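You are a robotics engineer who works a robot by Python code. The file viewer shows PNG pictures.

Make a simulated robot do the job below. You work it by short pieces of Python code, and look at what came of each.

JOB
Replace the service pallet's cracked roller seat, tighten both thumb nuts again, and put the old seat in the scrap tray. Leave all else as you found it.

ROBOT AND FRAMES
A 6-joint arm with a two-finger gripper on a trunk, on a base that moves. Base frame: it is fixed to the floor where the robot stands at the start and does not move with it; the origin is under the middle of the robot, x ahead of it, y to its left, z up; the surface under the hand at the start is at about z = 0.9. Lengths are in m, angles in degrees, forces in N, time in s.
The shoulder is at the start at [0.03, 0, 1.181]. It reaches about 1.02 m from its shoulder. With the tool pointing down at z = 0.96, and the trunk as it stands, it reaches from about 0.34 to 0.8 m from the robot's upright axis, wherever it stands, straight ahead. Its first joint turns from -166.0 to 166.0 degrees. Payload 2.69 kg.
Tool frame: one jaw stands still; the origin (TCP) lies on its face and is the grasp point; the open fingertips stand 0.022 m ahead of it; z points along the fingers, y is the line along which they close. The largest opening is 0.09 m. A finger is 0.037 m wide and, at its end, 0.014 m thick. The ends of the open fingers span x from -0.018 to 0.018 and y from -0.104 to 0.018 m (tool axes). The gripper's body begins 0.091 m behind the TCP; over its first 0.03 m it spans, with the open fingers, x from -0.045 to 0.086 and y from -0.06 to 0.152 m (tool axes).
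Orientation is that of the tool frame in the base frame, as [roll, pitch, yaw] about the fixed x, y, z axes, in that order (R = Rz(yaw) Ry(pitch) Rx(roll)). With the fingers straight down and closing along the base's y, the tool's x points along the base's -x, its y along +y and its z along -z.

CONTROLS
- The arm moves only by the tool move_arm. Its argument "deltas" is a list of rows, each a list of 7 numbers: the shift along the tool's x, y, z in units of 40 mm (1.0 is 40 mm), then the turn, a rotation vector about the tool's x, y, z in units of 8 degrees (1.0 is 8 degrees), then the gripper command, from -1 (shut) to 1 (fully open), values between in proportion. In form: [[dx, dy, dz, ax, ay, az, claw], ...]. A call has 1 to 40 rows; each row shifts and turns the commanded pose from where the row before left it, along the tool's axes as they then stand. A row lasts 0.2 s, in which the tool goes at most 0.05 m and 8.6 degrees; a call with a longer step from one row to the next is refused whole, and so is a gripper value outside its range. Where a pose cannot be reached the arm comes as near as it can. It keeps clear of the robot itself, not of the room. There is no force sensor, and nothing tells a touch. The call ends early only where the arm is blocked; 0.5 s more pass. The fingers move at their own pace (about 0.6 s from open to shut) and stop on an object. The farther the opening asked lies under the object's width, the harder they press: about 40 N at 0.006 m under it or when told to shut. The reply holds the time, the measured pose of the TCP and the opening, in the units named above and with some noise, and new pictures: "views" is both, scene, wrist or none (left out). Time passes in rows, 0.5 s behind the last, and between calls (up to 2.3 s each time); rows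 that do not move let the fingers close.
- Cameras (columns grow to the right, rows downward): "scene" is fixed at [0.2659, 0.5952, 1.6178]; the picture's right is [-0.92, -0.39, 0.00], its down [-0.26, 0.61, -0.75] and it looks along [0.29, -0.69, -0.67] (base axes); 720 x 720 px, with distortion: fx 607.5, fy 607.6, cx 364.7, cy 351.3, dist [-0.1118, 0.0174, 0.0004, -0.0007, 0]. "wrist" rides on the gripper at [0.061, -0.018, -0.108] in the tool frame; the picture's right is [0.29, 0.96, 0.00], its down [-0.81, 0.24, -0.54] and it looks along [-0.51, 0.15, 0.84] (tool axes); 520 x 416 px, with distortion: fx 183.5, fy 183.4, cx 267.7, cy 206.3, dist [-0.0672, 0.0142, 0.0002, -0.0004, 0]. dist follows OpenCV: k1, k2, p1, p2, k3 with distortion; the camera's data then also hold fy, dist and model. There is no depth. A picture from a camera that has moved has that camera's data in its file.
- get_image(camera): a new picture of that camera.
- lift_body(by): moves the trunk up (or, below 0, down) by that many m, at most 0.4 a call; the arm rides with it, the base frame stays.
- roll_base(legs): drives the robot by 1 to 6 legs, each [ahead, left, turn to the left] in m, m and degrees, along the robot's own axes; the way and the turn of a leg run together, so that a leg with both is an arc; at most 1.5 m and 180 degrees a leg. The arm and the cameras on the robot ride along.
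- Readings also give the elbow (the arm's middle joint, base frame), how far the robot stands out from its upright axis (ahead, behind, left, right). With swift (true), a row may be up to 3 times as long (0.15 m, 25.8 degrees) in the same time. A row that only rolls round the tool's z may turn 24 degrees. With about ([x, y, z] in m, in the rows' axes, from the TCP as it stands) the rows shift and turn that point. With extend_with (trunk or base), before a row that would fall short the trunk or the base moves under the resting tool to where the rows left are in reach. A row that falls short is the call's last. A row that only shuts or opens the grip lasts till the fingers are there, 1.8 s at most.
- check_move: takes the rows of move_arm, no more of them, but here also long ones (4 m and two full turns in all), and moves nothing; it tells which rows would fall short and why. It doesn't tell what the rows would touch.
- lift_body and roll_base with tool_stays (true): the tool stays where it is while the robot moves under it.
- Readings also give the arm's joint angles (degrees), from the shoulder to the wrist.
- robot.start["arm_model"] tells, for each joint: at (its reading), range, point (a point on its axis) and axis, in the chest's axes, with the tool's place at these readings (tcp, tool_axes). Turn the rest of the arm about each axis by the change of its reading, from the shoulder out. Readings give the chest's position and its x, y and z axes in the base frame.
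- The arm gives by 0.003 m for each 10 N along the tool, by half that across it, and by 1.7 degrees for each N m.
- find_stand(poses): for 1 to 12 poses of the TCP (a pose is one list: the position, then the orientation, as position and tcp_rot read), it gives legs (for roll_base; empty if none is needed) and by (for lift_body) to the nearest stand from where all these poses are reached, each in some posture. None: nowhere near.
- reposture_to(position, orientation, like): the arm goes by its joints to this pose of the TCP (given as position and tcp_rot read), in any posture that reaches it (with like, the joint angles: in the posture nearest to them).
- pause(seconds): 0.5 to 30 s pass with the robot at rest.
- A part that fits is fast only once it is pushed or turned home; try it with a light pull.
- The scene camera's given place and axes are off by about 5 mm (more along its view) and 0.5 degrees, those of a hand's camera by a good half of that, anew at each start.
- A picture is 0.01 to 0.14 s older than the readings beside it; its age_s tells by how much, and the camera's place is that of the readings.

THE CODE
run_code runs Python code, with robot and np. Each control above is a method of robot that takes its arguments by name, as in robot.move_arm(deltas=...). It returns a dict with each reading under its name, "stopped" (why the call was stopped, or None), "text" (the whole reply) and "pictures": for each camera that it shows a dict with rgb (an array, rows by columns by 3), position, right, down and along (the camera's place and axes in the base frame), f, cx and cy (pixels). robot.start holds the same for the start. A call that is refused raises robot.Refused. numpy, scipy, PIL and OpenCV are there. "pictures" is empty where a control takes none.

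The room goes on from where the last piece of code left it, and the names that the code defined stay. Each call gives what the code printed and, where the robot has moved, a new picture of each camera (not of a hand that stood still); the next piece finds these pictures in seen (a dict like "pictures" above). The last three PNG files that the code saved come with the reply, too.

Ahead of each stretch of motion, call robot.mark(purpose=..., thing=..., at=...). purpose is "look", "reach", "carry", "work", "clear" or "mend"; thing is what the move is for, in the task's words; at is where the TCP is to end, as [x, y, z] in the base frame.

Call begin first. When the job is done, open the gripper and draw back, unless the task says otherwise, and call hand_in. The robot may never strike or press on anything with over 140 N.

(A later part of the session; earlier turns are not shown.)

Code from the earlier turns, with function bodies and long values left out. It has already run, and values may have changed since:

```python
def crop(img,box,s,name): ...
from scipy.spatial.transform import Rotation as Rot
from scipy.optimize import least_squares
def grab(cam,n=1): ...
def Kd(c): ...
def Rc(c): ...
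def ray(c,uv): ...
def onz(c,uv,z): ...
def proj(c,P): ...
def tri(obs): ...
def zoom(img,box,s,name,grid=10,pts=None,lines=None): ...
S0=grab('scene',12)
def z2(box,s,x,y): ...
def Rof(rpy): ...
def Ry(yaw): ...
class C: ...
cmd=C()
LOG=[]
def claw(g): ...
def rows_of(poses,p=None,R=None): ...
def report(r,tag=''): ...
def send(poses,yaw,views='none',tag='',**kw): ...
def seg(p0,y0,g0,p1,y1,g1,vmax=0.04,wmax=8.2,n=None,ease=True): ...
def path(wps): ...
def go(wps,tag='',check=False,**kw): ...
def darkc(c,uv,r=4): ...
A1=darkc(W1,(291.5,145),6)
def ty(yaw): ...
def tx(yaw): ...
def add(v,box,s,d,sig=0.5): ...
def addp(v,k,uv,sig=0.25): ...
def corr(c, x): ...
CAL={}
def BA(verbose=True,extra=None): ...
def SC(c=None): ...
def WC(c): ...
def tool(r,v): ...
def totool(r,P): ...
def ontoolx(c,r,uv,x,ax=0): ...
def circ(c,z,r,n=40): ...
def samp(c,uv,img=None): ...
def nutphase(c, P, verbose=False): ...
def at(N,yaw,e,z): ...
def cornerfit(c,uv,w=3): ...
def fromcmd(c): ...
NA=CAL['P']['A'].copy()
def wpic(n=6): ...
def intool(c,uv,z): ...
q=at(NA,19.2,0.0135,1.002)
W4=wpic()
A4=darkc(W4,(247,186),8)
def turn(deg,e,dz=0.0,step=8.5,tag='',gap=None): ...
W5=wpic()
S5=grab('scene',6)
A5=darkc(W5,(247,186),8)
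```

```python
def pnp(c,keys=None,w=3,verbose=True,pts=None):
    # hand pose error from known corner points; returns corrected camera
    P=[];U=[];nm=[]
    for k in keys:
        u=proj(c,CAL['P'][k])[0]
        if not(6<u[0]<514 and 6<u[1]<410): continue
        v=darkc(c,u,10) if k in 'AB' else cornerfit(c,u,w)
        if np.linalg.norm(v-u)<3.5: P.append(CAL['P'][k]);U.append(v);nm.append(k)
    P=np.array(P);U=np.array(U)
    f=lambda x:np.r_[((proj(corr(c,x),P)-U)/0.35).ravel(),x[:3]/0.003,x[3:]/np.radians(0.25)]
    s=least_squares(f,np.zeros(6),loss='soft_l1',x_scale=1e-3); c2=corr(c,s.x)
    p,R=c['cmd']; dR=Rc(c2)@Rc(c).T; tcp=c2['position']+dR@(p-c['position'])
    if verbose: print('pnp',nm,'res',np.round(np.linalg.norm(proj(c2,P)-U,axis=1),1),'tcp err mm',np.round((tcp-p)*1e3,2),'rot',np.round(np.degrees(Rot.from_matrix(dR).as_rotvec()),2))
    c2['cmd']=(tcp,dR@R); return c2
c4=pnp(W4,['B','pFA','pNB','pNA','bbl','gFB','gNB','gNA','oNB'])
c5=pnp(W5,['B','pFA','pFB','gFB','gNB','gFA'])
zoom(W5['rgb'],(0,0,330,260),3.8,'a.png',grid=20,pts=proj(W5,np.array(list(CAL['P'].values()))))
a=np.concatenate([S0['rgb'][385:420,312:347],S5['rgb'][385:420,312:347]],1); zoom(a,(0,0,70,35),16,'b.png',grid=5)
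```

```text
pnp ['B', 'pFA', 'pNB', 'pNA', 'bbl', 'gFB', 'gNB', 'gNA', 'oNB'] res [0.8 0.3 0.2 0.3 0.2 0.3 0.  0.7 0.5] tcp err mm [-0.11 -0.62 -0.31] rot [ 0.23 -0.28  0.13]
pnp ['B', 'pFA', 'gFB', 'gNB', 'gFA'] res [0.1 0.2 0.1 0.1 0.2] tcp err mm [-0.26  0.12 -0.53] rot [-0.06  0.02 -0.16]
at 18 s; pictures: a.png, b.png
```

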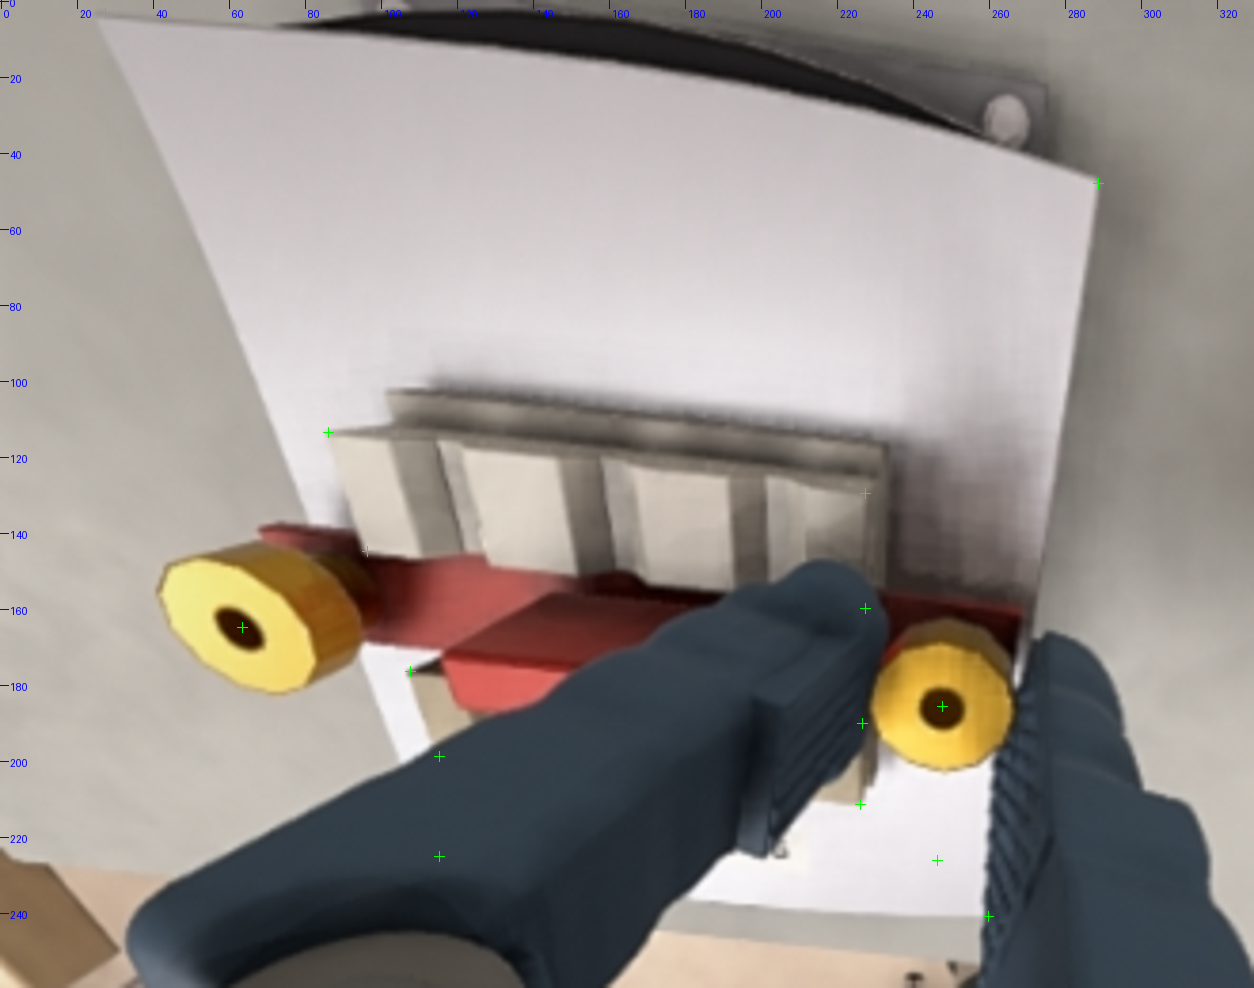

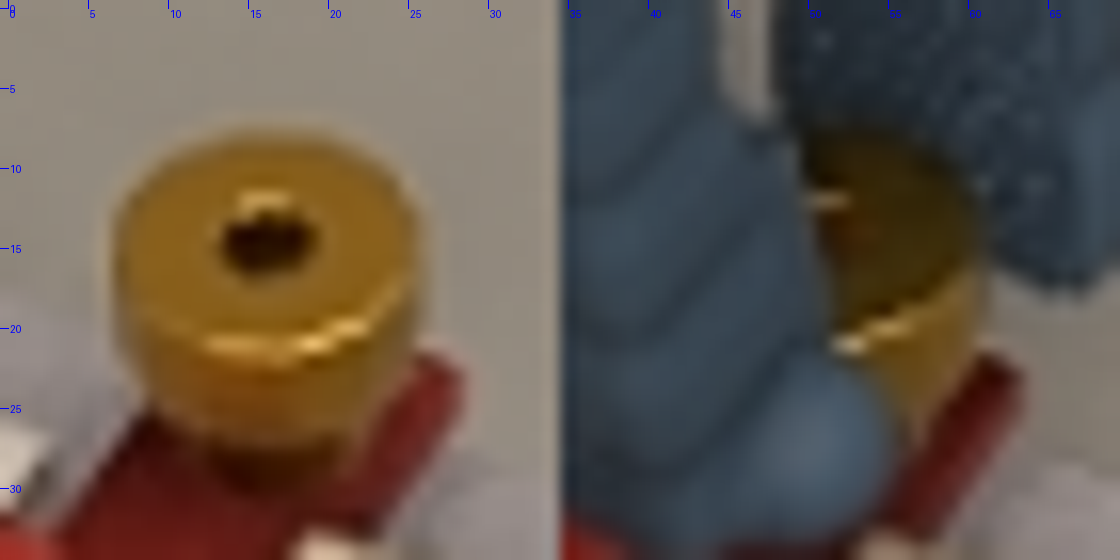

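```python
r=go([(cmd.p+[0,0,0.003],None,None,dict(n=1))],'pull')
W6=wpic(); c6=pnp(W6,['B','pFA','pFB','gFB','gNB','gFA']); print(darkc(W6,(247,186),8))
```

```text
pull t 18.5 pos [0.5407 0.0484 1.0029] rot [179.9, 0.2, -10.7] gap 0.0261 | err mm [ 0.4  1.  -3.6] deg [-0.06  0.22  0.1 ] j [-5.4, 30.9, 0.0, 110.0, -0.2, 39.1, -163.9] stopped None
pnp ['pFA', 'gFB', 'gNB', 'gFA'] res [0.3 0.1 0.1 0.4] tcp err mm [-0.41  0.25 -0.85] rot [ 0.25  0.13 -0.18]
[247.4969 185.9926]
at 19 s; pictures: scene, wrist
```

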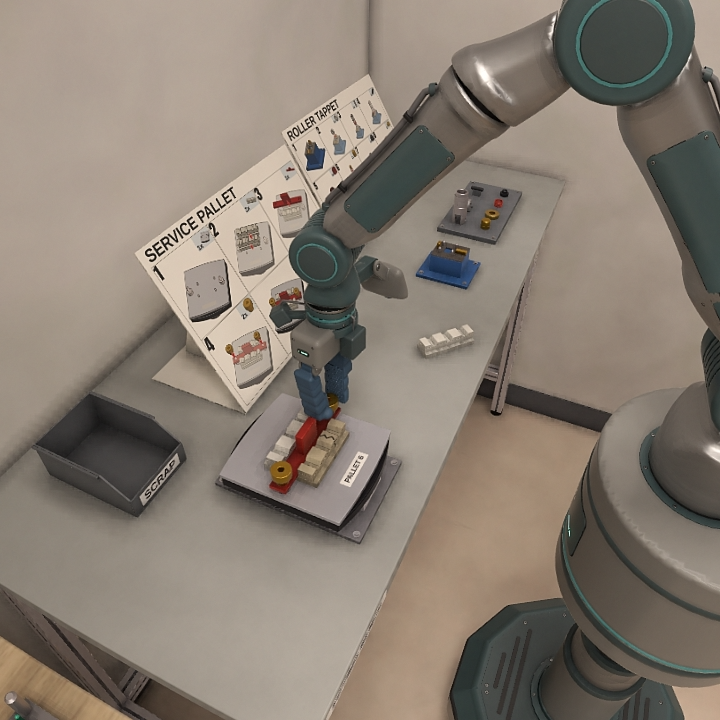

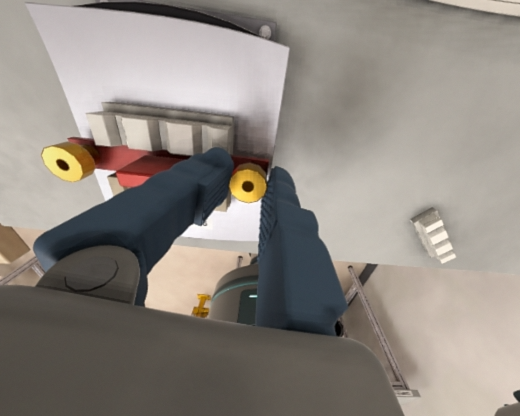

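```python
W7=wpic()
for c in (W5,W6,W7): print(darkc(c,(63,165),10),cornerfit(c,(288,47)),cornerfit(c,(86,113)),c['rep'],c['age_s'])
print(r['text'])
```

```text
[ 62.6144 165.0867] [288.3508  46.9197] [ 85.1763 113.5294] [0.6029 0.0546 1.1119] 0.049
[ 62.2709 164.4699] [288.8169  47.2041] [ 84.6896 112.7517] [0.6029 0.0546 1.112 ] 0.032
[ 62.268  164.4687] [288.8249  47.2173] [ 84.6854 112.7402] [0.6029 0.0546 1.112 ] 0.032
time_s: 18.5
position: [0.5407, 0.0484, 1.0029]
tcp_rot: [179.9, 0.2, -10.7]
finger_gap: 0.0261
joint angles: [-5.4, 30.9, 0.0, 110.0, -0.2, 39.1, -163.9]
elbow: [0.2695, 0.0232, 1.5087]
joints allow a turn about the tool's z of: [330.0, -10.0]
trunk travel left (down, up): [-0.25, 0.29]
robot x, y, heading: [-0.0002, -0.0018, 0.1]
stands out: [0.629, 0.27, 0.27, 0.27]
chest position: [0.003, 0.0005, 1.1817]
chest axes: [[1.0, 0.0, -0.0032], [0.0, 1.0, -0.0004], [0.0032, 0.0004, 1.0]]
at 19 s; pictures: none, as the robot has not moved
```

```python
def arc(N,y0,y1,e,z0,z1,g,step):
    n=int(np.ceil(abs(y1-y0)/step))+1; w=np.ones(n); w[0]=w[-1]=0.5; s=np.cumsum(w)/w.sum()
    return [(at(N,y0+(y1-y0)*t,e,z0+(z1-z0)*t),Ry(y0+(y1-y0)*t),g) for t in s]
EG,EO,GO,GS=0.0134,0.0162,0.034,0.018
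def rewind(N,ynew,zrel,znew,tag=''):
    y=cmd.yaw; ps=[]
    q=at(N,y,EG,zrel)
    ps+=[(q,Ry(y),GS),(q,Ry(y),GO),(at(N,y,EO,zrel),Ry(y),GO)]
    ps+=arc(N,y,ynew,EO,zrel,znew,GO,22)
    q=at(N,ynew,EG,znew)
    ps+=[(at(N,ynew,EO,znew),Ry(ynew),GO),(q,Ry(ynew),GO),(q,Ry(ynew),GS)]
    return send(ps,ynew,tag=tag,swift=True)
def stroke(N,y1,z1,tag='',step=16.5):
    ps=arc(N,cmd.yaw,y1,EG,cmd.p[2],z1,GS,step)
    return send(ps,y1,tag=tag,**({'swift':True} if step>8.6 else {}))
def nutinhand(tag=''):
    c=wpic(4); u=darkc(c,(247.5,187),9); return c,u
r=rewind(NA,19.2,1.003,1.002,'A rewind1')
c,u=nutinhand(); print(u, nutphase(c,NA+[0,0,0.0011]))
zoom(c['rgb'],(180,130,300,240),8,'a.png',grid=10)
```

```text
A rewind1 t 23.4 pos [0.5471 0.0482 1.0012] rot [179.8, -0.1, 19.2] gap 0.0261 | err mm [-0.1  0.2 -0.8] deg [-0.16 -0.16 -0.  ] j [-5.4, 31.7, 0.0, 109.0, -0.2, 39.0, 166.4] stopped None
[247.0023 187.7764] {'r': np.float64(13.34), 'dc': array([-0.69, -0.14]), 'amp': np.float64(0.131), 'vertex': np.float64(4.3)}
at 23 s; pictures: scene, wrist, a.png
```

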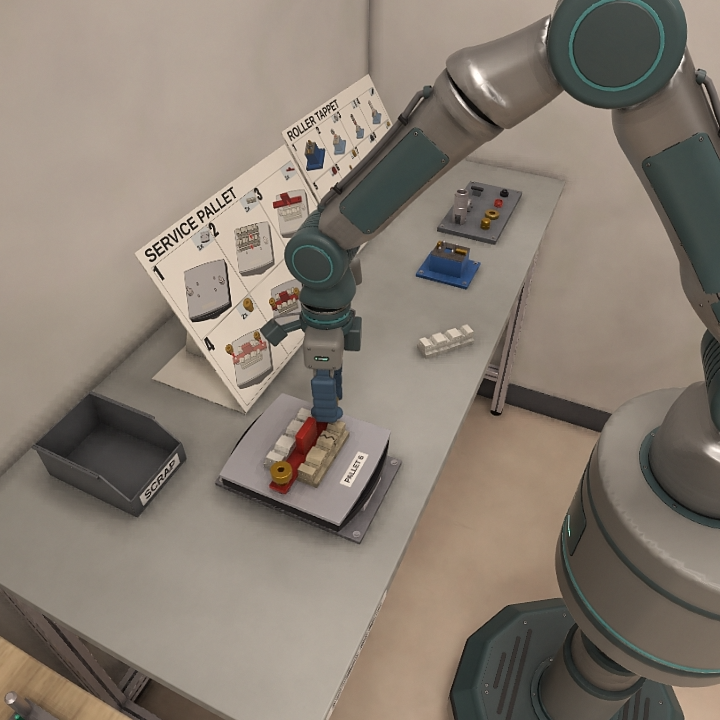

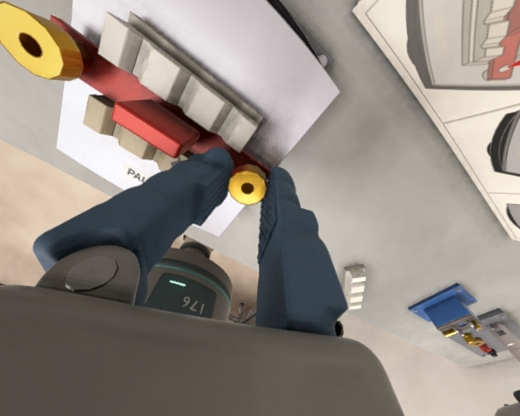

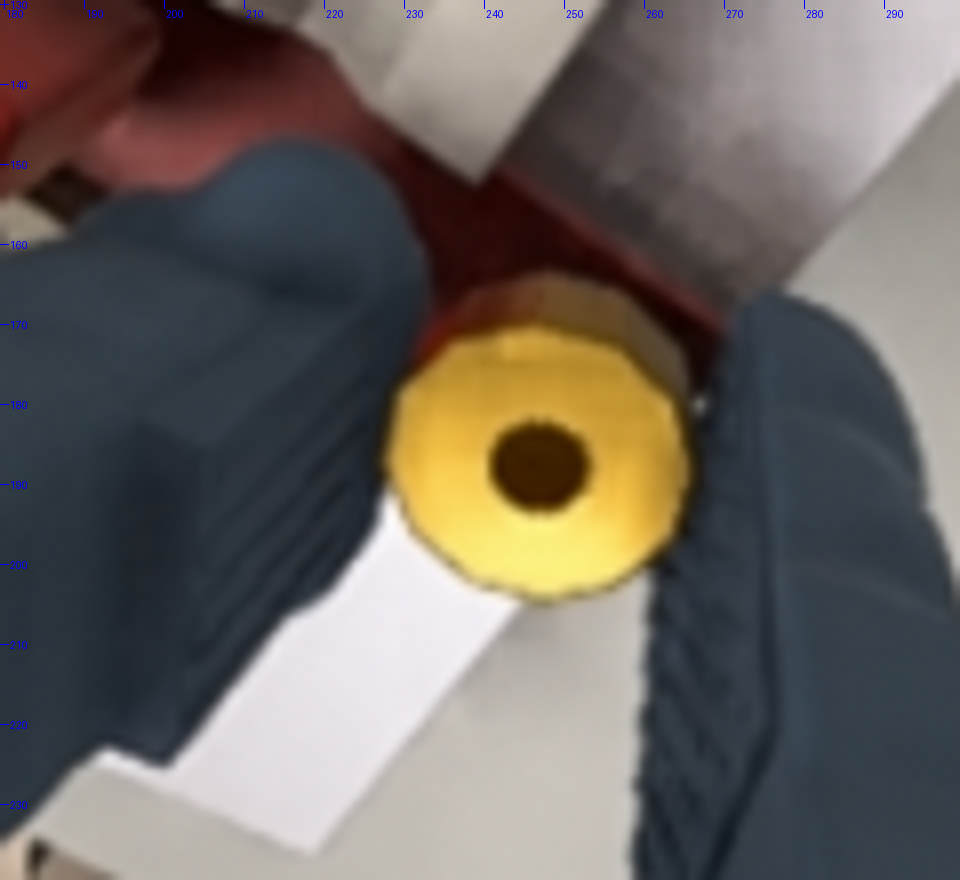

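```python
z0=r['position'][2]
r=stroke(NA,349.2,1.002+0.0012+0.003,'A stroke2'); print('rise',r['position'][2]-z0)
c,u=nutinhand(); print(u,darkc(c,(63,165),10),cornerfit(c,(288,47)))
zoom(c['rgb'],(180,130,300,240),8,'a.png',grid=10)
```

```text
A stroke2 t 28.0 pos [0.5404 0.049  1.0017] rot [179.9, 0.2, -10.6] gap 0.0261 | err mm [ 0.1  1.5 -4.5] deg [-0.06  0.22  0.2 ] j [-5.3, 31.0, 0.0, 110.1, 0.0, 39.0, -164.1] stopped None
rise 0.0004999999999999449
[247.0665 187.9605] [ 60.2367 164.6504] [290.1695  47.5012]
at 28 s; pictures: scene, wrist, a.png
```

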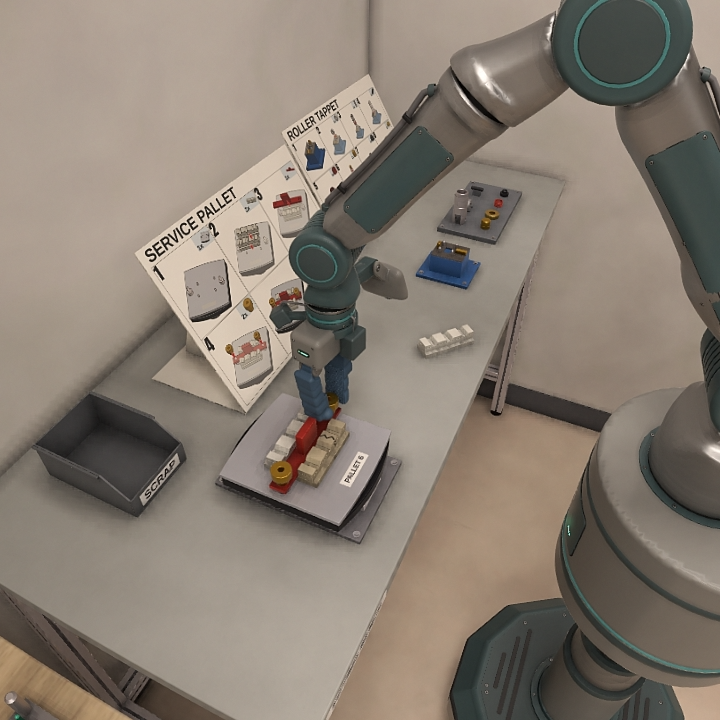

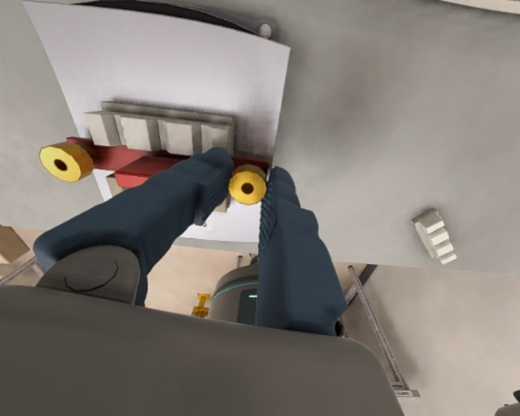

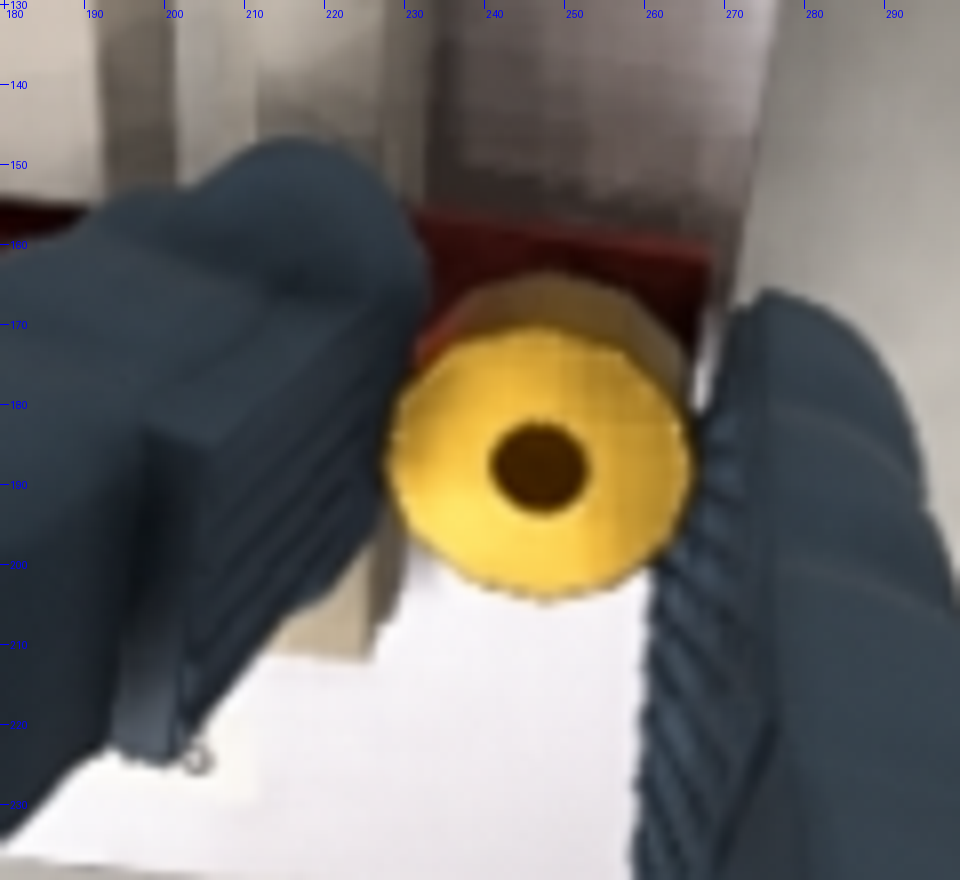

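```python
S8=grab('scene',8)
a=np.concatenate([s['rgb'][385:420,315:345] for s in (S0,S5,S8)],1); zoom(a,(0,0,90,35),14,'b.png',grid=5)
for s in (S0,S5,S8):
    f=s['f32']; y=(f[...,0]+f[...,1])/2-f[...,2]
    print(np.round(y[400:416,332]).astype(int), np.round(f[390:412,330,0]).astype(int))
print(proj(SC(),[NA,NA+[0,0,0.001]]))
```

```text
[ 80  82  86  90  96 102  99  88  79  75  72  64  55  49  43  39] [146 147 153 140 125 134 135 141 100  46  48  80 127 136 135 132 189 145 115 118 116 111]
[41 42 43 49 49 70 69 58 43 29 15  5 -1 -3  0  6] [ 31  29  30  34  44  49  50  61  58  62  57  58  62  62  61  78 163  74  68  70  70  71]
[42 44 46 53 66 73 70 61 49 33 16  3 -4 -7 -6 -1] [ 33  42  38  42  47  46  61  63  60  58  56  65  67  63  60 144  83  76  71  67  69  70]
[[328.2018 399.8341]
 [328.1759 399.3476]]
at 28 s; pictures: b.png
```

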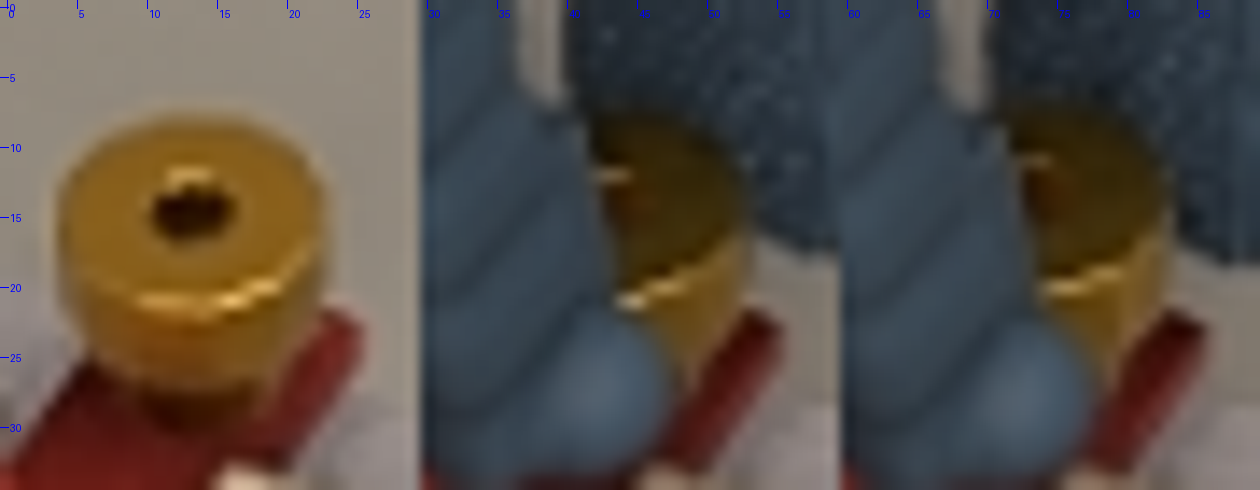

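```python
r=rewind(NA,19.2,1.0028,1.003,'A rewind2'); z0=r['position'][2]
r=stroke(NA,349.2,1.003+0.0012+0.003,'A stroke3'); print('rise',r['position'][2]-z0)
c,u=nutinhand(); print(u,darkc(c,(63,165),10),cornerfit(c,(288,47)))
S9=grab('scene',8)
a=np.concatenate([s['rgb'][380:420,315:345] for s in (S0,S8,S9)],1); zoom(a,(0,0,90,40),12,'b.png',grid=5)
```

```text
A rewind2 t 33.1 pos [0.5469 0.0477 1.    ] rot [179.7, -0.1, 19.2] gap 0.0261 | err mm [-0.3 -0.3 -3. ] deg [-0.25 -0.19 -0.  ] j [-5.4, 31.7, 0.0, 108.9, -0.3, 38.9, 166.4] stopped None
A stroke3 t 37.7 pos [0.539  0.0475 1.0018] rot [179.8, 0.1, -10.7] gap 0.0261 | err mm [-1.3  0.  -5.4] deg [-0.18  0.14  0.1 ] j [-5.3, 31.0, 0.0, 109.9, -0.1, 39.1, -163.9] stopped None
rise 0.0018000000000000238
[246.852 189.381] [ 60.8657 165.7644] [289.1311  48.3073]
at 38 s; pictures: scene, wrist, b.png
```

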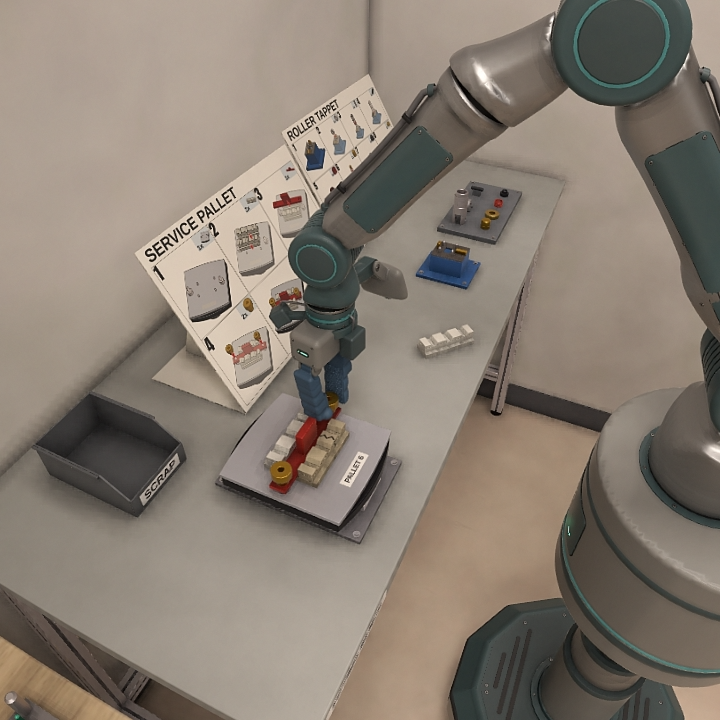

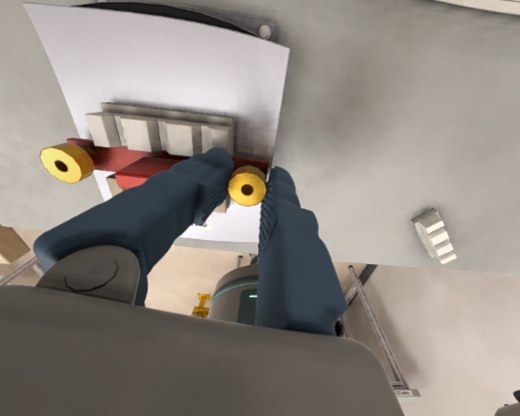

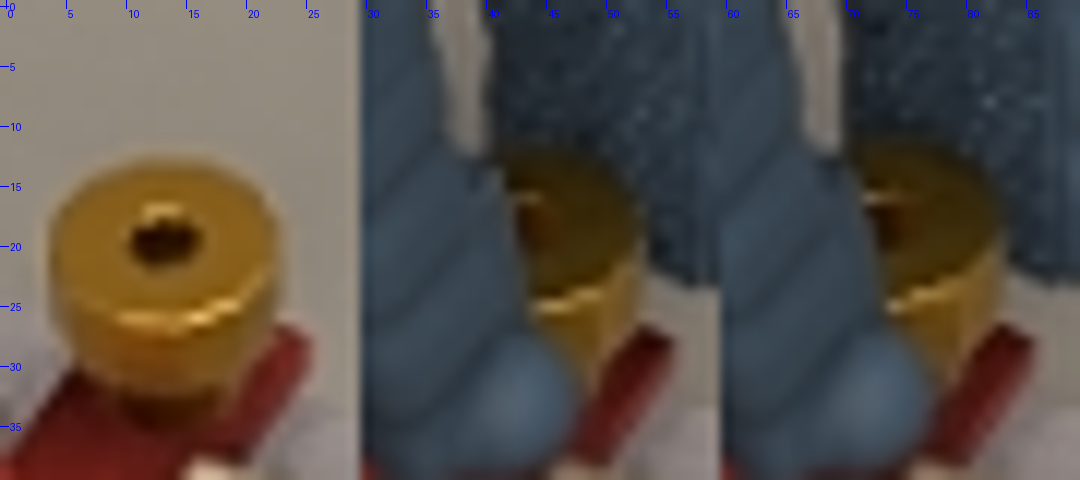

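```python
cmd.p[2]=1.0040
r=rewind(NA,19.2,1.002,1.004,'A rewind3'); z0=r['position'][2]
c,u=nutinhand(); print(u); cc=pnp(c,['B','pFA','pNB','pNA','bbl','gFB','gNB','gNA','oNB'])
r=stroke(NA,349.2,1.004+0.00115+0.002,'A stroke4'); print('rise',r['position'][2]-z0)
c,u=nutinhand(); print(u,darkc(c,(63,165),10),cornerfit(c,(288,47))); cc=pnp(c,['B','pFA','pFB','gFB','gNB','gFA'])
S10=grab('scene',8)
a=np.concatenate([s['rgb'][380:420,315:345] for s in (S0,S9,S10)],1); zoom(a,(0,0,90,40),12,'b.png',grid=5)
```

```text
A rewind3 t 43.2 pos [0.5471 0.0486 1.0051] rot [-180.0, 0.1, 19.0] gap 0.0261 | err mm [-0.1  0.6  1.1] deg [-0.03  0.09 -0.2 ] j [-5.3, 31.5, 0.0, 108.6, 0.0, 39.9, 166.2] stopped None
[247.0295 187.5619]
pnp ['B', 'pFA', 'pNB', 'pNA', 'bbl', 'gFB', 'gNB', 'gNA', 'oNB'] res [0.4 0.1 0.1 0.9 0.4 0.5 0.6 0.4 0.8] tcp err mm [ 0.2  -0.1  -0.03] rot [-0.02  0.06 -0.04]
A stroke4 t 47.8 pos [0.5398 0.0474 1.0062] rot [179.9, 0.2, -10.8] gap 0.0261 | err mm [-0.5 -0.1 -1. ] deg [-0.06  0.22  0.  ] j [-5.4, 30.6, 0.0, 110.0, -0.2, 39.5, -163.7] stopped None
rise 0.0010999999999998789
[247.119  187.5989] [ 65.0063 164.3972] [288.2397  48.5406]
pnp ['B', 'pFA', 'pFB', 'gFB', 'gNB', 'gFA'] res [0.6 0.4 1.3 0.3 0.1 0.3] tcp err mm [-0.78  0.24 -2.9 ] rot [ 0.1  -0.91 -0.13]
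at 48 s; pictures: scene, wrist, b.png
```

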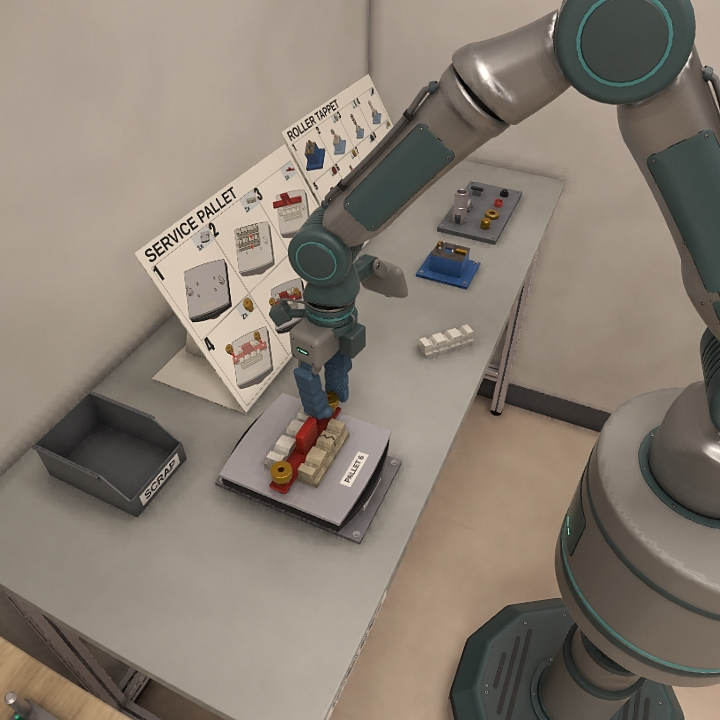

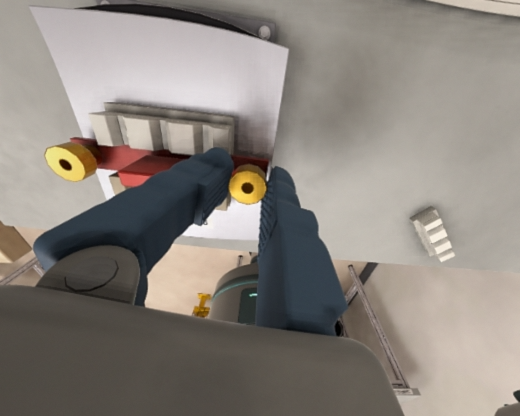

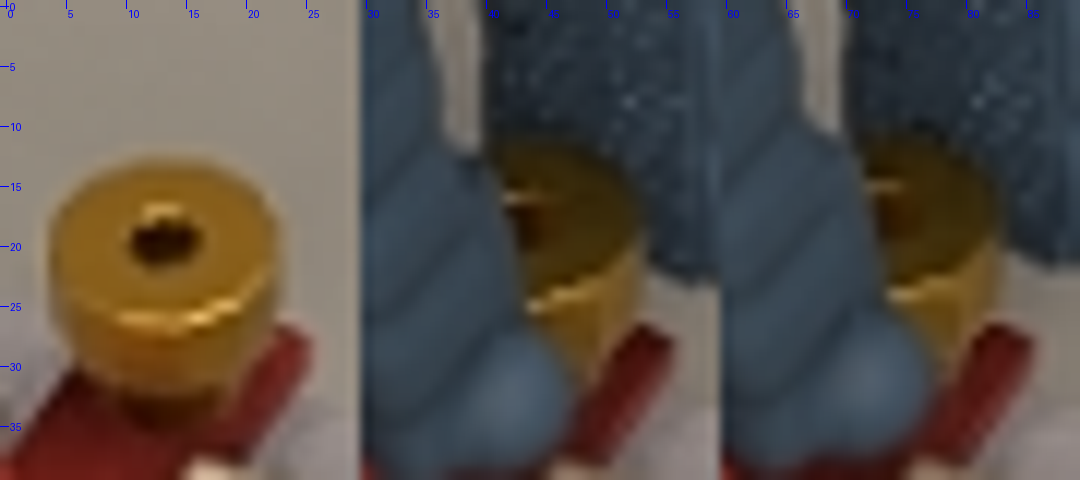

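```python
def cycle(N,k,y0,y1,zg,tag):
    r=rewind(N,y0,zg,zg,tag+' rewind'); z0=r['position'][2]
    c0,u0=nutinhand()
    r=stroke(N,y1,zg+0.00125*(y1-y0)/360+0.002,tag+' stroke'); rise=r['position'][2]-z0
    c,u=nutinhand(); print('rise',round(rise*1e3,1),'nut px',u0,u)
    return r,c,rise
r,c,rise=cycle(NA,5,19.2,349.2,1.0052,'A5')
print(darkc(c,(65,165),10))
S11=grab('scene',8)
a=np.concatenate([s['rgb'][380:420,315:345] for s in (S0,S10,S11)],1); zoom(a,(0,0,90,40),12,'b.png',grid=5)
```

```text
A5 rewind t 52.9 pos [0.5473 0.0474 1.0119] rot [-179.6, 0.0, 19.2] gap 0.0178 | err mm [ 0.1 -0.6  6.7] deg [ 0.38  0.13 -0.  ] j [-5.2, 30.9, 0.0, 108.3, 0.5, 40.8, 165.5] stopped None
A5 stroke t 57.5 pos [0.5398 0.0469 1.0131] rot [-180.0, -0.1, -10.8] gap 0.0178 | err mm [-0.5 -0.6  4.8] deg [-0.02 -0.1   0.  ] j [-5.2, 30.0, 0.0, 109.7, 0.1, 40.1, -164.1] stopped None
rise 1.2 nut px [243.7137 181.6048] [242.8324 182.1038]
[ 74.6559 161.4657]
at 57 s; pictures: scene, wrist, b.png
```

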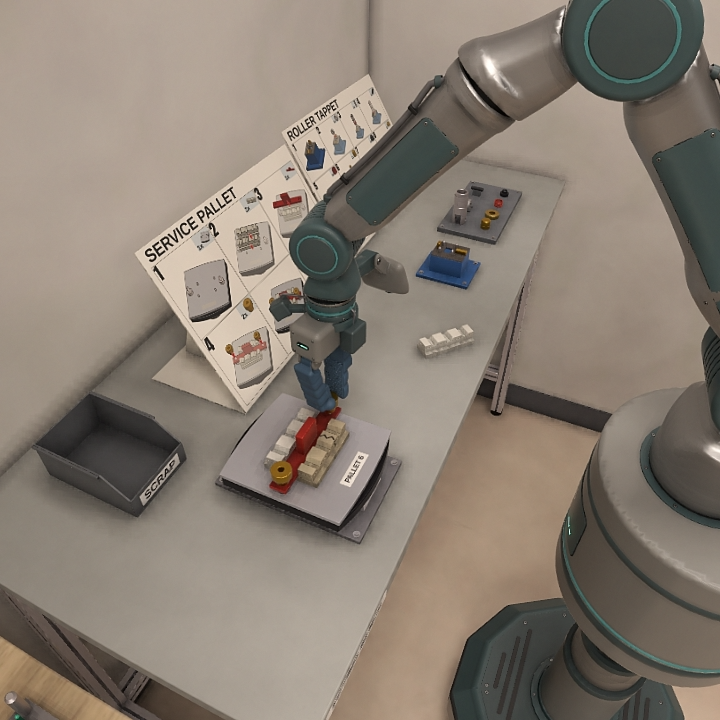

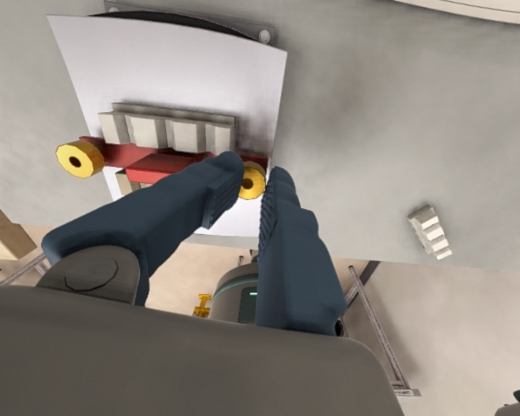

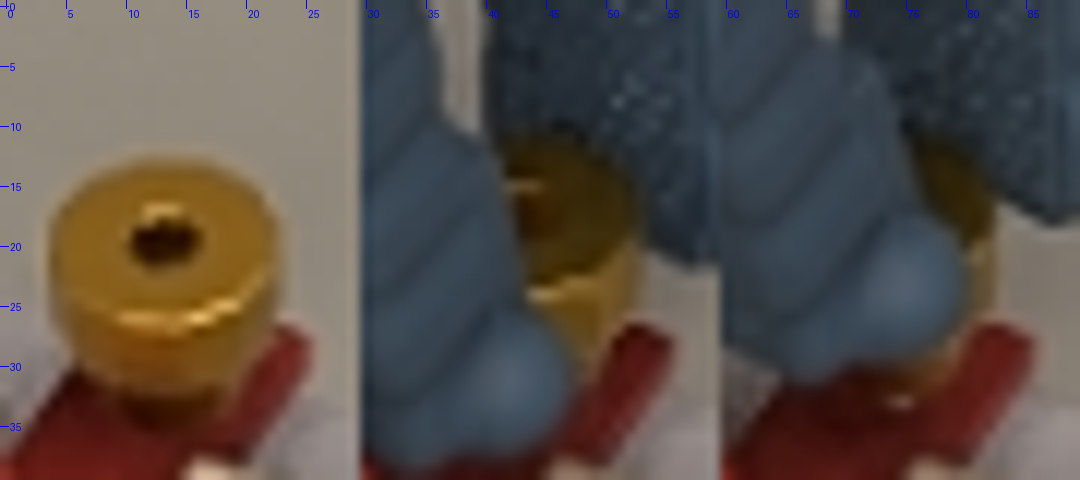

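```python
print(r['text'])
W12=wpic(8)
zoom(W12['rgb'],(190,130,310,240),8,'a.png',grid=10)
a=np.concatenate([s['rgb'][375:425,305:350] for s in (S0,S10,S11)],1); zoom(a,(0,0,135,50),10,'b.png',grid=5)
for l in LOG[-8:]: print(l['tag'],l['r']['time_s'],l['r']['position'],l['r']['chest position'],l['r']['trunk travel left (down, up)'],np.round(l['p'],4))
```

```text
time_s: 57.5
position: [0.5398, 0.0469, 1.0131]
tcp_rot: [-180.0, -0.1, -10.8]
finger_gap: 0.0178
joint angles: [-5.2, 30.0, 0.0, 109.7, 0.1, 40.1, -164.1]
elbow: [0.2658, 0.0192, 1.5119]
joints allow a turn about the tool's z of: [330.0, 0.0]
trunk travel left (down, up): [-0.25, 0.29]
robot x, y, heading: [-0.0002, -0.0018, 0.1]
stands out: [0.63, 0.27, 0.27, 0.27]
chest position: [0.0038, 0.0005, 1.181]
chest axes: [[1.0, 0.0001, -0.0026], [-0.0001, 1.0, -0.0002], [0.0026, 0.0002, 1.0]]
A rewind1 23.4 [0.5471, 0.0482, 1.0012] [0.0029, 0.0002, 1.1818] [-0.25, 0.29] [0.5472 0.048  1.002 ]
A stroke2 28.0 [0.5404, 0.049, 1.0017] [0.0047, 0.0001, 1.1811] [-0.25, 0.29] [0.5403 0.0475 1.0062]
A rewind2 33.1 [0.5469, 0.0477, 1.0] [0.0029, 0.0006, 1.1808] [-0.25, 0.29] [0.5472 0.048  1.003 ]
A stroke3 37.7 [0.539, 0.0475, 1.0018] [0.003, -0.0001, 1.1817] [-0.25, 0.29] [0.5403 0.0475 1.0072]
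A rewind3 43.2 [0.5471, 0.0486, 1.0051] [0.0043, 0.001, 1.1812] [-0.25, 0.29] [0.5472 0.048  1.004 ]
A stroke4 47.8 [0.5398, 0.0474, 1.0062] [0.0051, -0.0002, 1.1817] [-0.25, 0.29] [0.5403 0.0475 1.0072]
A5 rewind 52.9 [0.5473, 0.0474, 1.0119] [0.0033, 0.0001, 1.1812] [-0.25, 0.29] [0.5472 0.048  1.0052]
A5 stroke 57.5 [0.5398, 0.0469, 1.0131] [0.0038, 0.0005, 1.181] [-0.25, 0.29] [0.5403 0.0475 1.0083]
at 57 s; pictures: a.png, b.png
```

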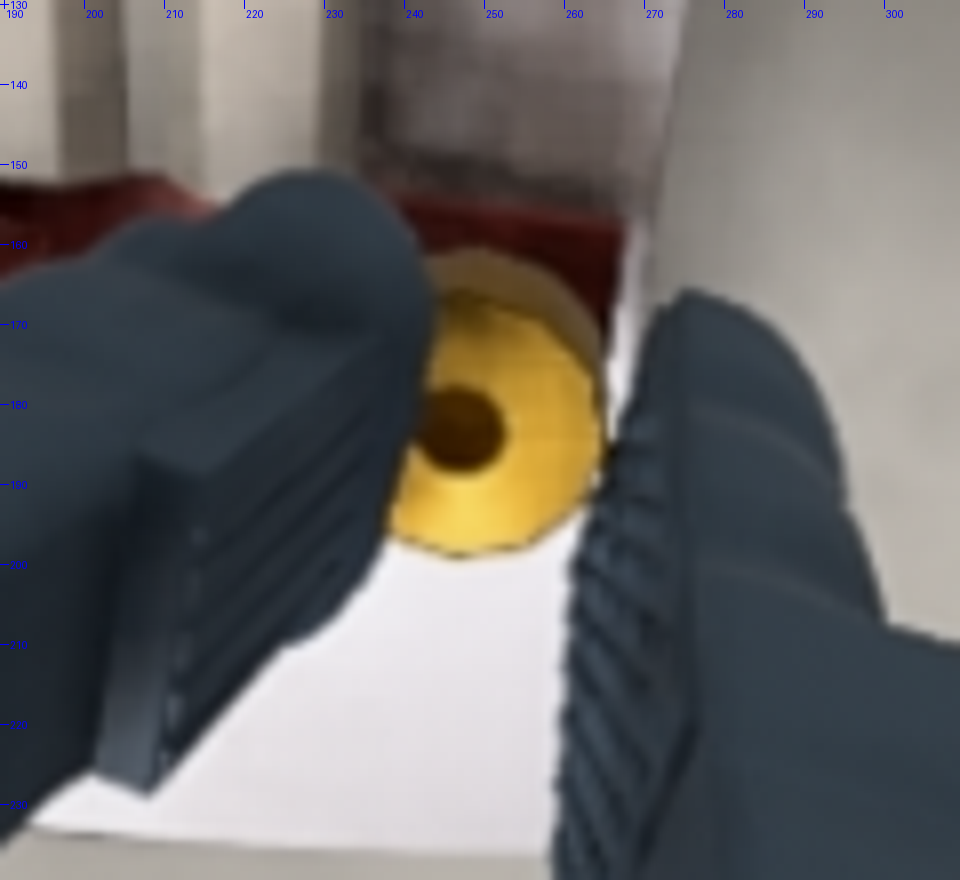

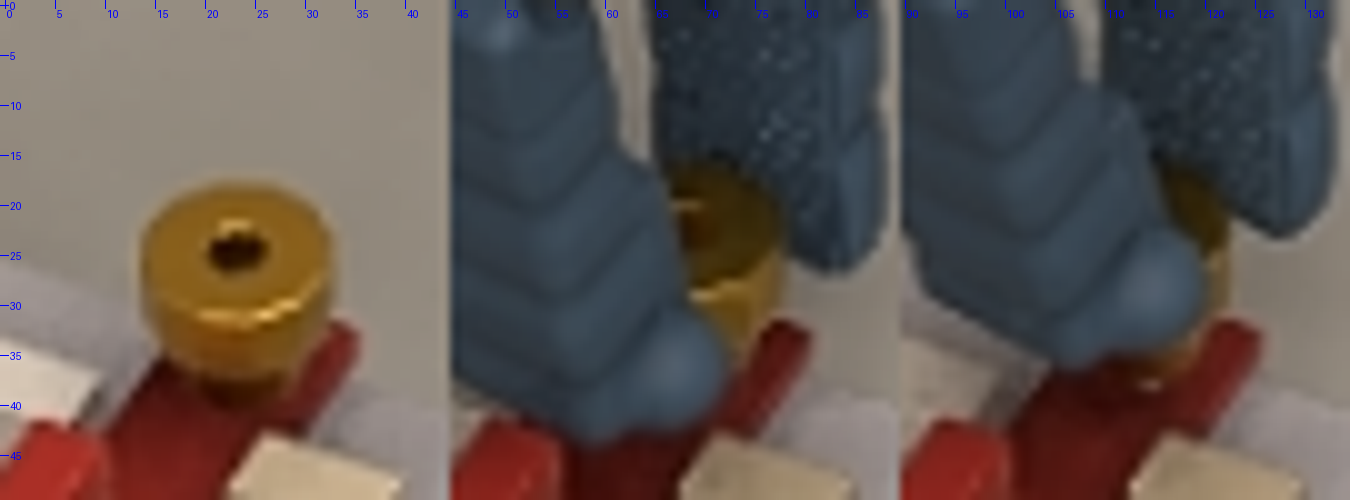

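```python
robot.mark(purpose='mend',thing='first thumb nut',at=at(NA,349.2,EO,1.0083).tolist())
y=cmd.yaw
r=send([(cmd.p.copy(),Ry(y),GO),(at(NA,y,EO,cmd.p[2]),Ry(y),GO),(at(NA,y,EO,cmd.p[2]),Ry(y),GO)],y,tag='open')
W13=wpic(8); S13=grab('scene',8)
c13=pnp(W13,['B','pFA','pFB','gFB','gNB','gFA'])
u=darkc(W13,(243,183),8); print(u,darkc(W13,(72,162),10))
print(tri([(c13,u),(CAL['cams']['W1'],A1)]))
for z in (0.990,0.993,0.996): print(z,nutphase(c13,onz(c13,u,z)),onz(c13,u,z))
print('ref',nutphase(CAL['cams']['W3'],NA),nutphase(c4,NA))
zoom(W13['rgb'],(190,130,310,240),8,'a.png',grid=10)
a=np.concatenate([s['rgb'][375:425,305:350] for s in (S0,S10,S13)],1); zoom(a,(0,0,135,50),10,'b.png',grid=5)
```

```text
open t 58.5 pos [0.5404 0.0441 1.0113] rot [-180.0, 0.0, -10.7] gap 0.0341 | err mm [ 0.6 -0.6  3. ] deg [ 0.  -0.   0.1] j [-4.9, 30.0, 0.0, 110.0, 0.2, 39.8, -164.6] stopped None
pnp ['B', 'pFA', 'gFB', 'gNB', 'gFA'] res [0.1 0.1 0.2 0.7 0.2] tcp err mm [ 0.51 -0.53  2.56] rot [ 0.07 -0.    0.12]
[236.8292 178.4007] [ 68.423  160.4844]
(array([0.5435, 0.0635, 0.9901]), [array([3.81, 1.27]), array([ 2.6 , -1.08])])
0.99 {'r': np.float64(13.49), 'dc': array([-0.05,  0.58]), 'amp': np.float64(0.181), 'vertex': np.float64(11.1)} [0.5442 0.0664 0.99  ]
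0.993 {'r': np.float64(13.32), 'dc': array([0.16, 0.44]), 'amp': np.float64(0.154), 'vertex': np.float64(7.3)} [0.5455 0.066  0.993 ]
0.996 {'r': np.float64(13.26), 'dc': array([0.3, 0.3]), 'amp': np.float64(0.234), 'vertex': np.float64(6.5)} [0.5469 0.0656 0.996 ]
ref {'r': np.float64(12.97), 'dc': array([-0.  , -0.17]), 'amp': np.float64(0.192), 'vertex': np.float64(3.5)} {'r': np.float64(13.04), 'dc': array([ 0.31, -0.46]), 'amp': np.float64(0.112), 'vertex': np.float64(4.6)}
at 59 s; pictures: scene, wrist, a.png, b.png
```

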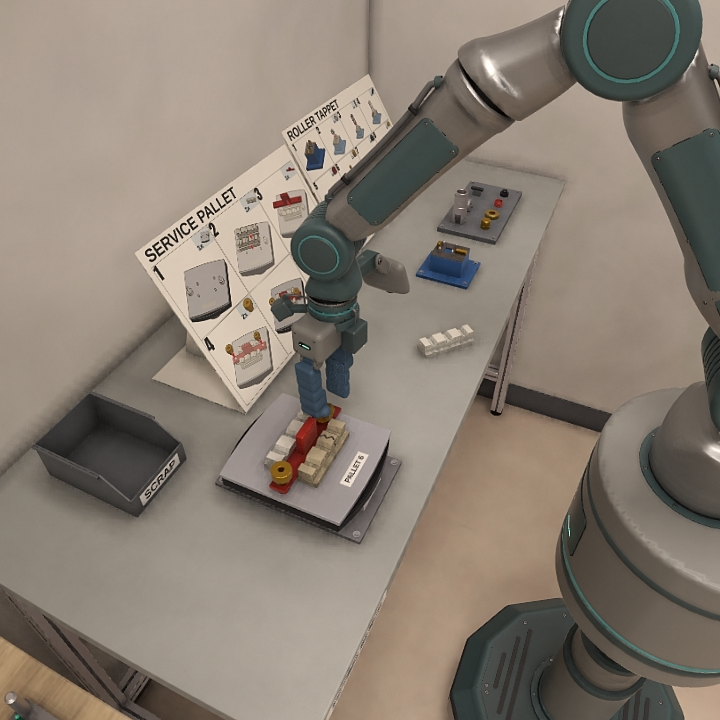

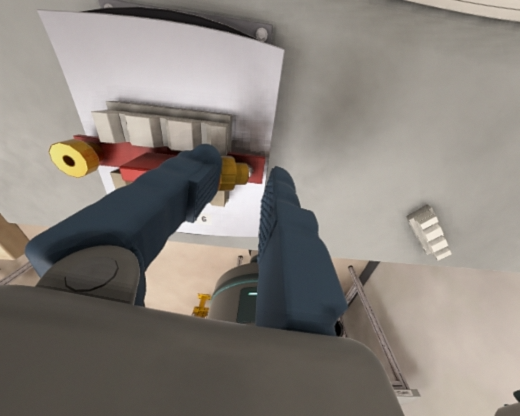

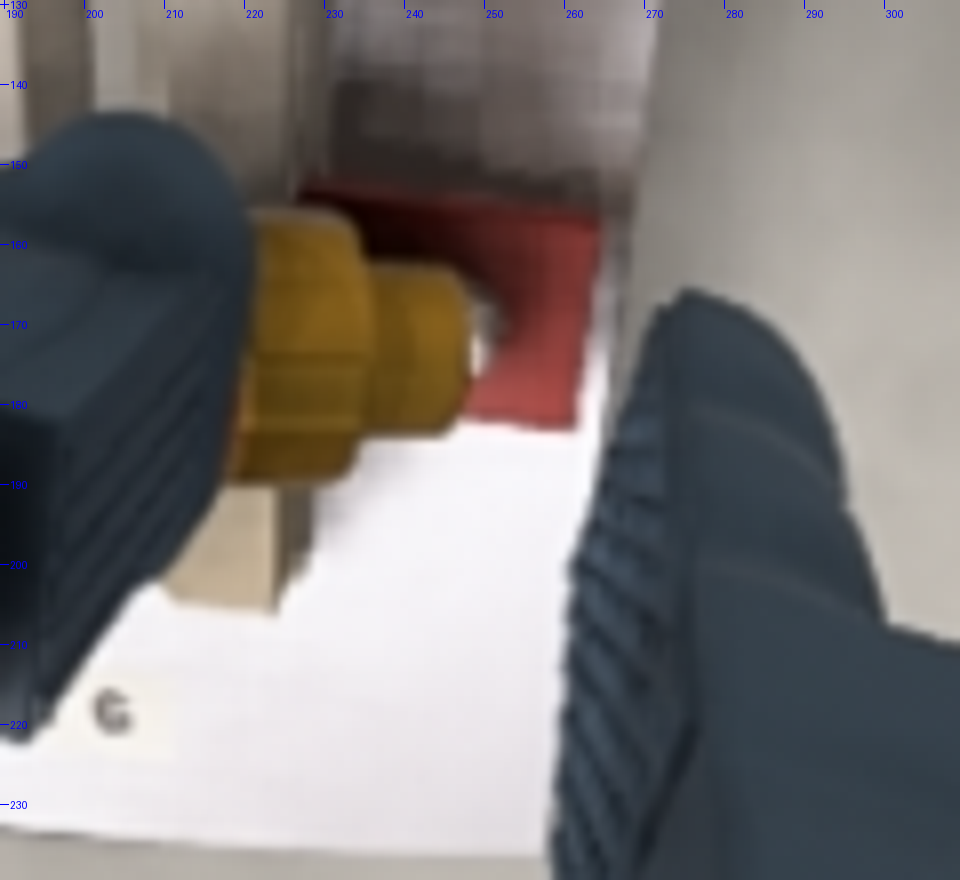

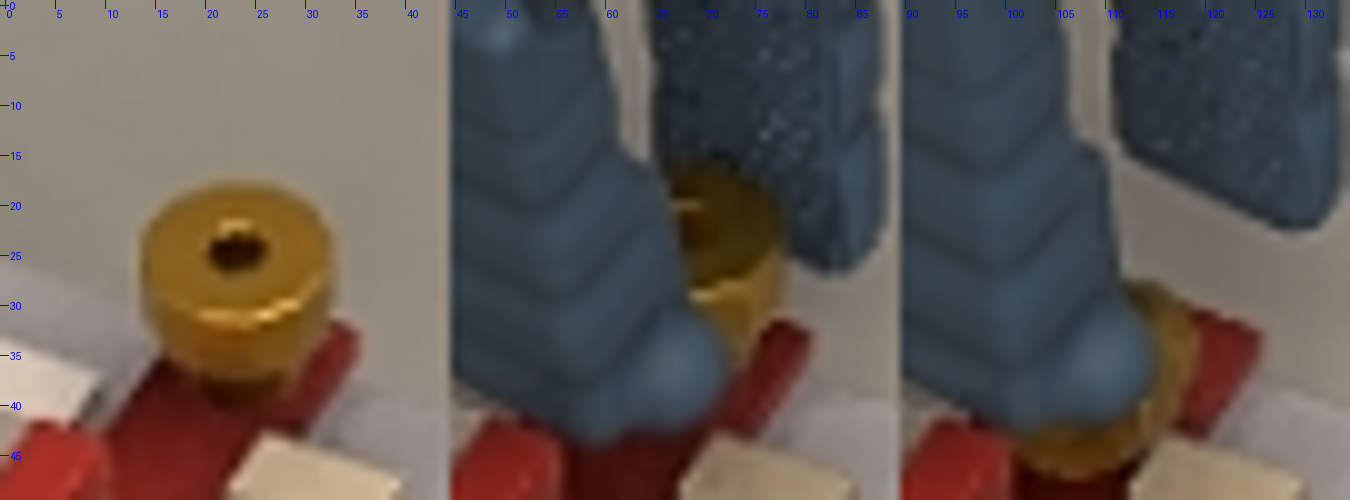

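```python
cmd.p[2]+=0.0032
robot.mark(purpose='mend',thing='first thumb nut',at=[0.548,0.075,1.055])
r=go([(cmd.p+[0,0,0.022],None,None,dict(n=3)),((0.548,0.085,1.055),190,0.04,dict(wmax=16))],'up',swift=True)
W14=wpic(8); S14=grab('scene',10)
c14=pnp(W14,['B','pFA','pFB','pNA','pNB','gFB','gNB','gFA','gNA','oNA','oNB','oFB'])
zoom(W14['rgb'],(170,90,330,230),7,'a.png',grid=10)
zoom(S14['rgb'],(295,385,360,445),16,'b.png',grid=5)
```

```text
up t 62.0 pos [0.5479 0.0853 1.0546] rot [-179.9, -0.1, -170.0] gap 0.0397 | err mm [-0.1  0.3 -0.4] deg [-0.12  0.08  0.  ] j [-9.4, 27.4, 0.0, 106.0, -0.2, 46.4, -0.4] stopped None
pnp ['B', 'pFA', 'pFB', 'pNA', 'pNB', 'gFB', 'gNB', 'gFA', 'gNA', 'oNA', 'oNB', 'oFB'] res [0.5 2.2 0.  0.3 0.5 0.1 0.1 0.6 0.3 0.3 1.2 0.2] tcp err mm [-0.04  0.45  0.03] rot [-0.27 -0.23  0.14]
at 62 s; pictures: scene, wrist, a.png, b.png
```

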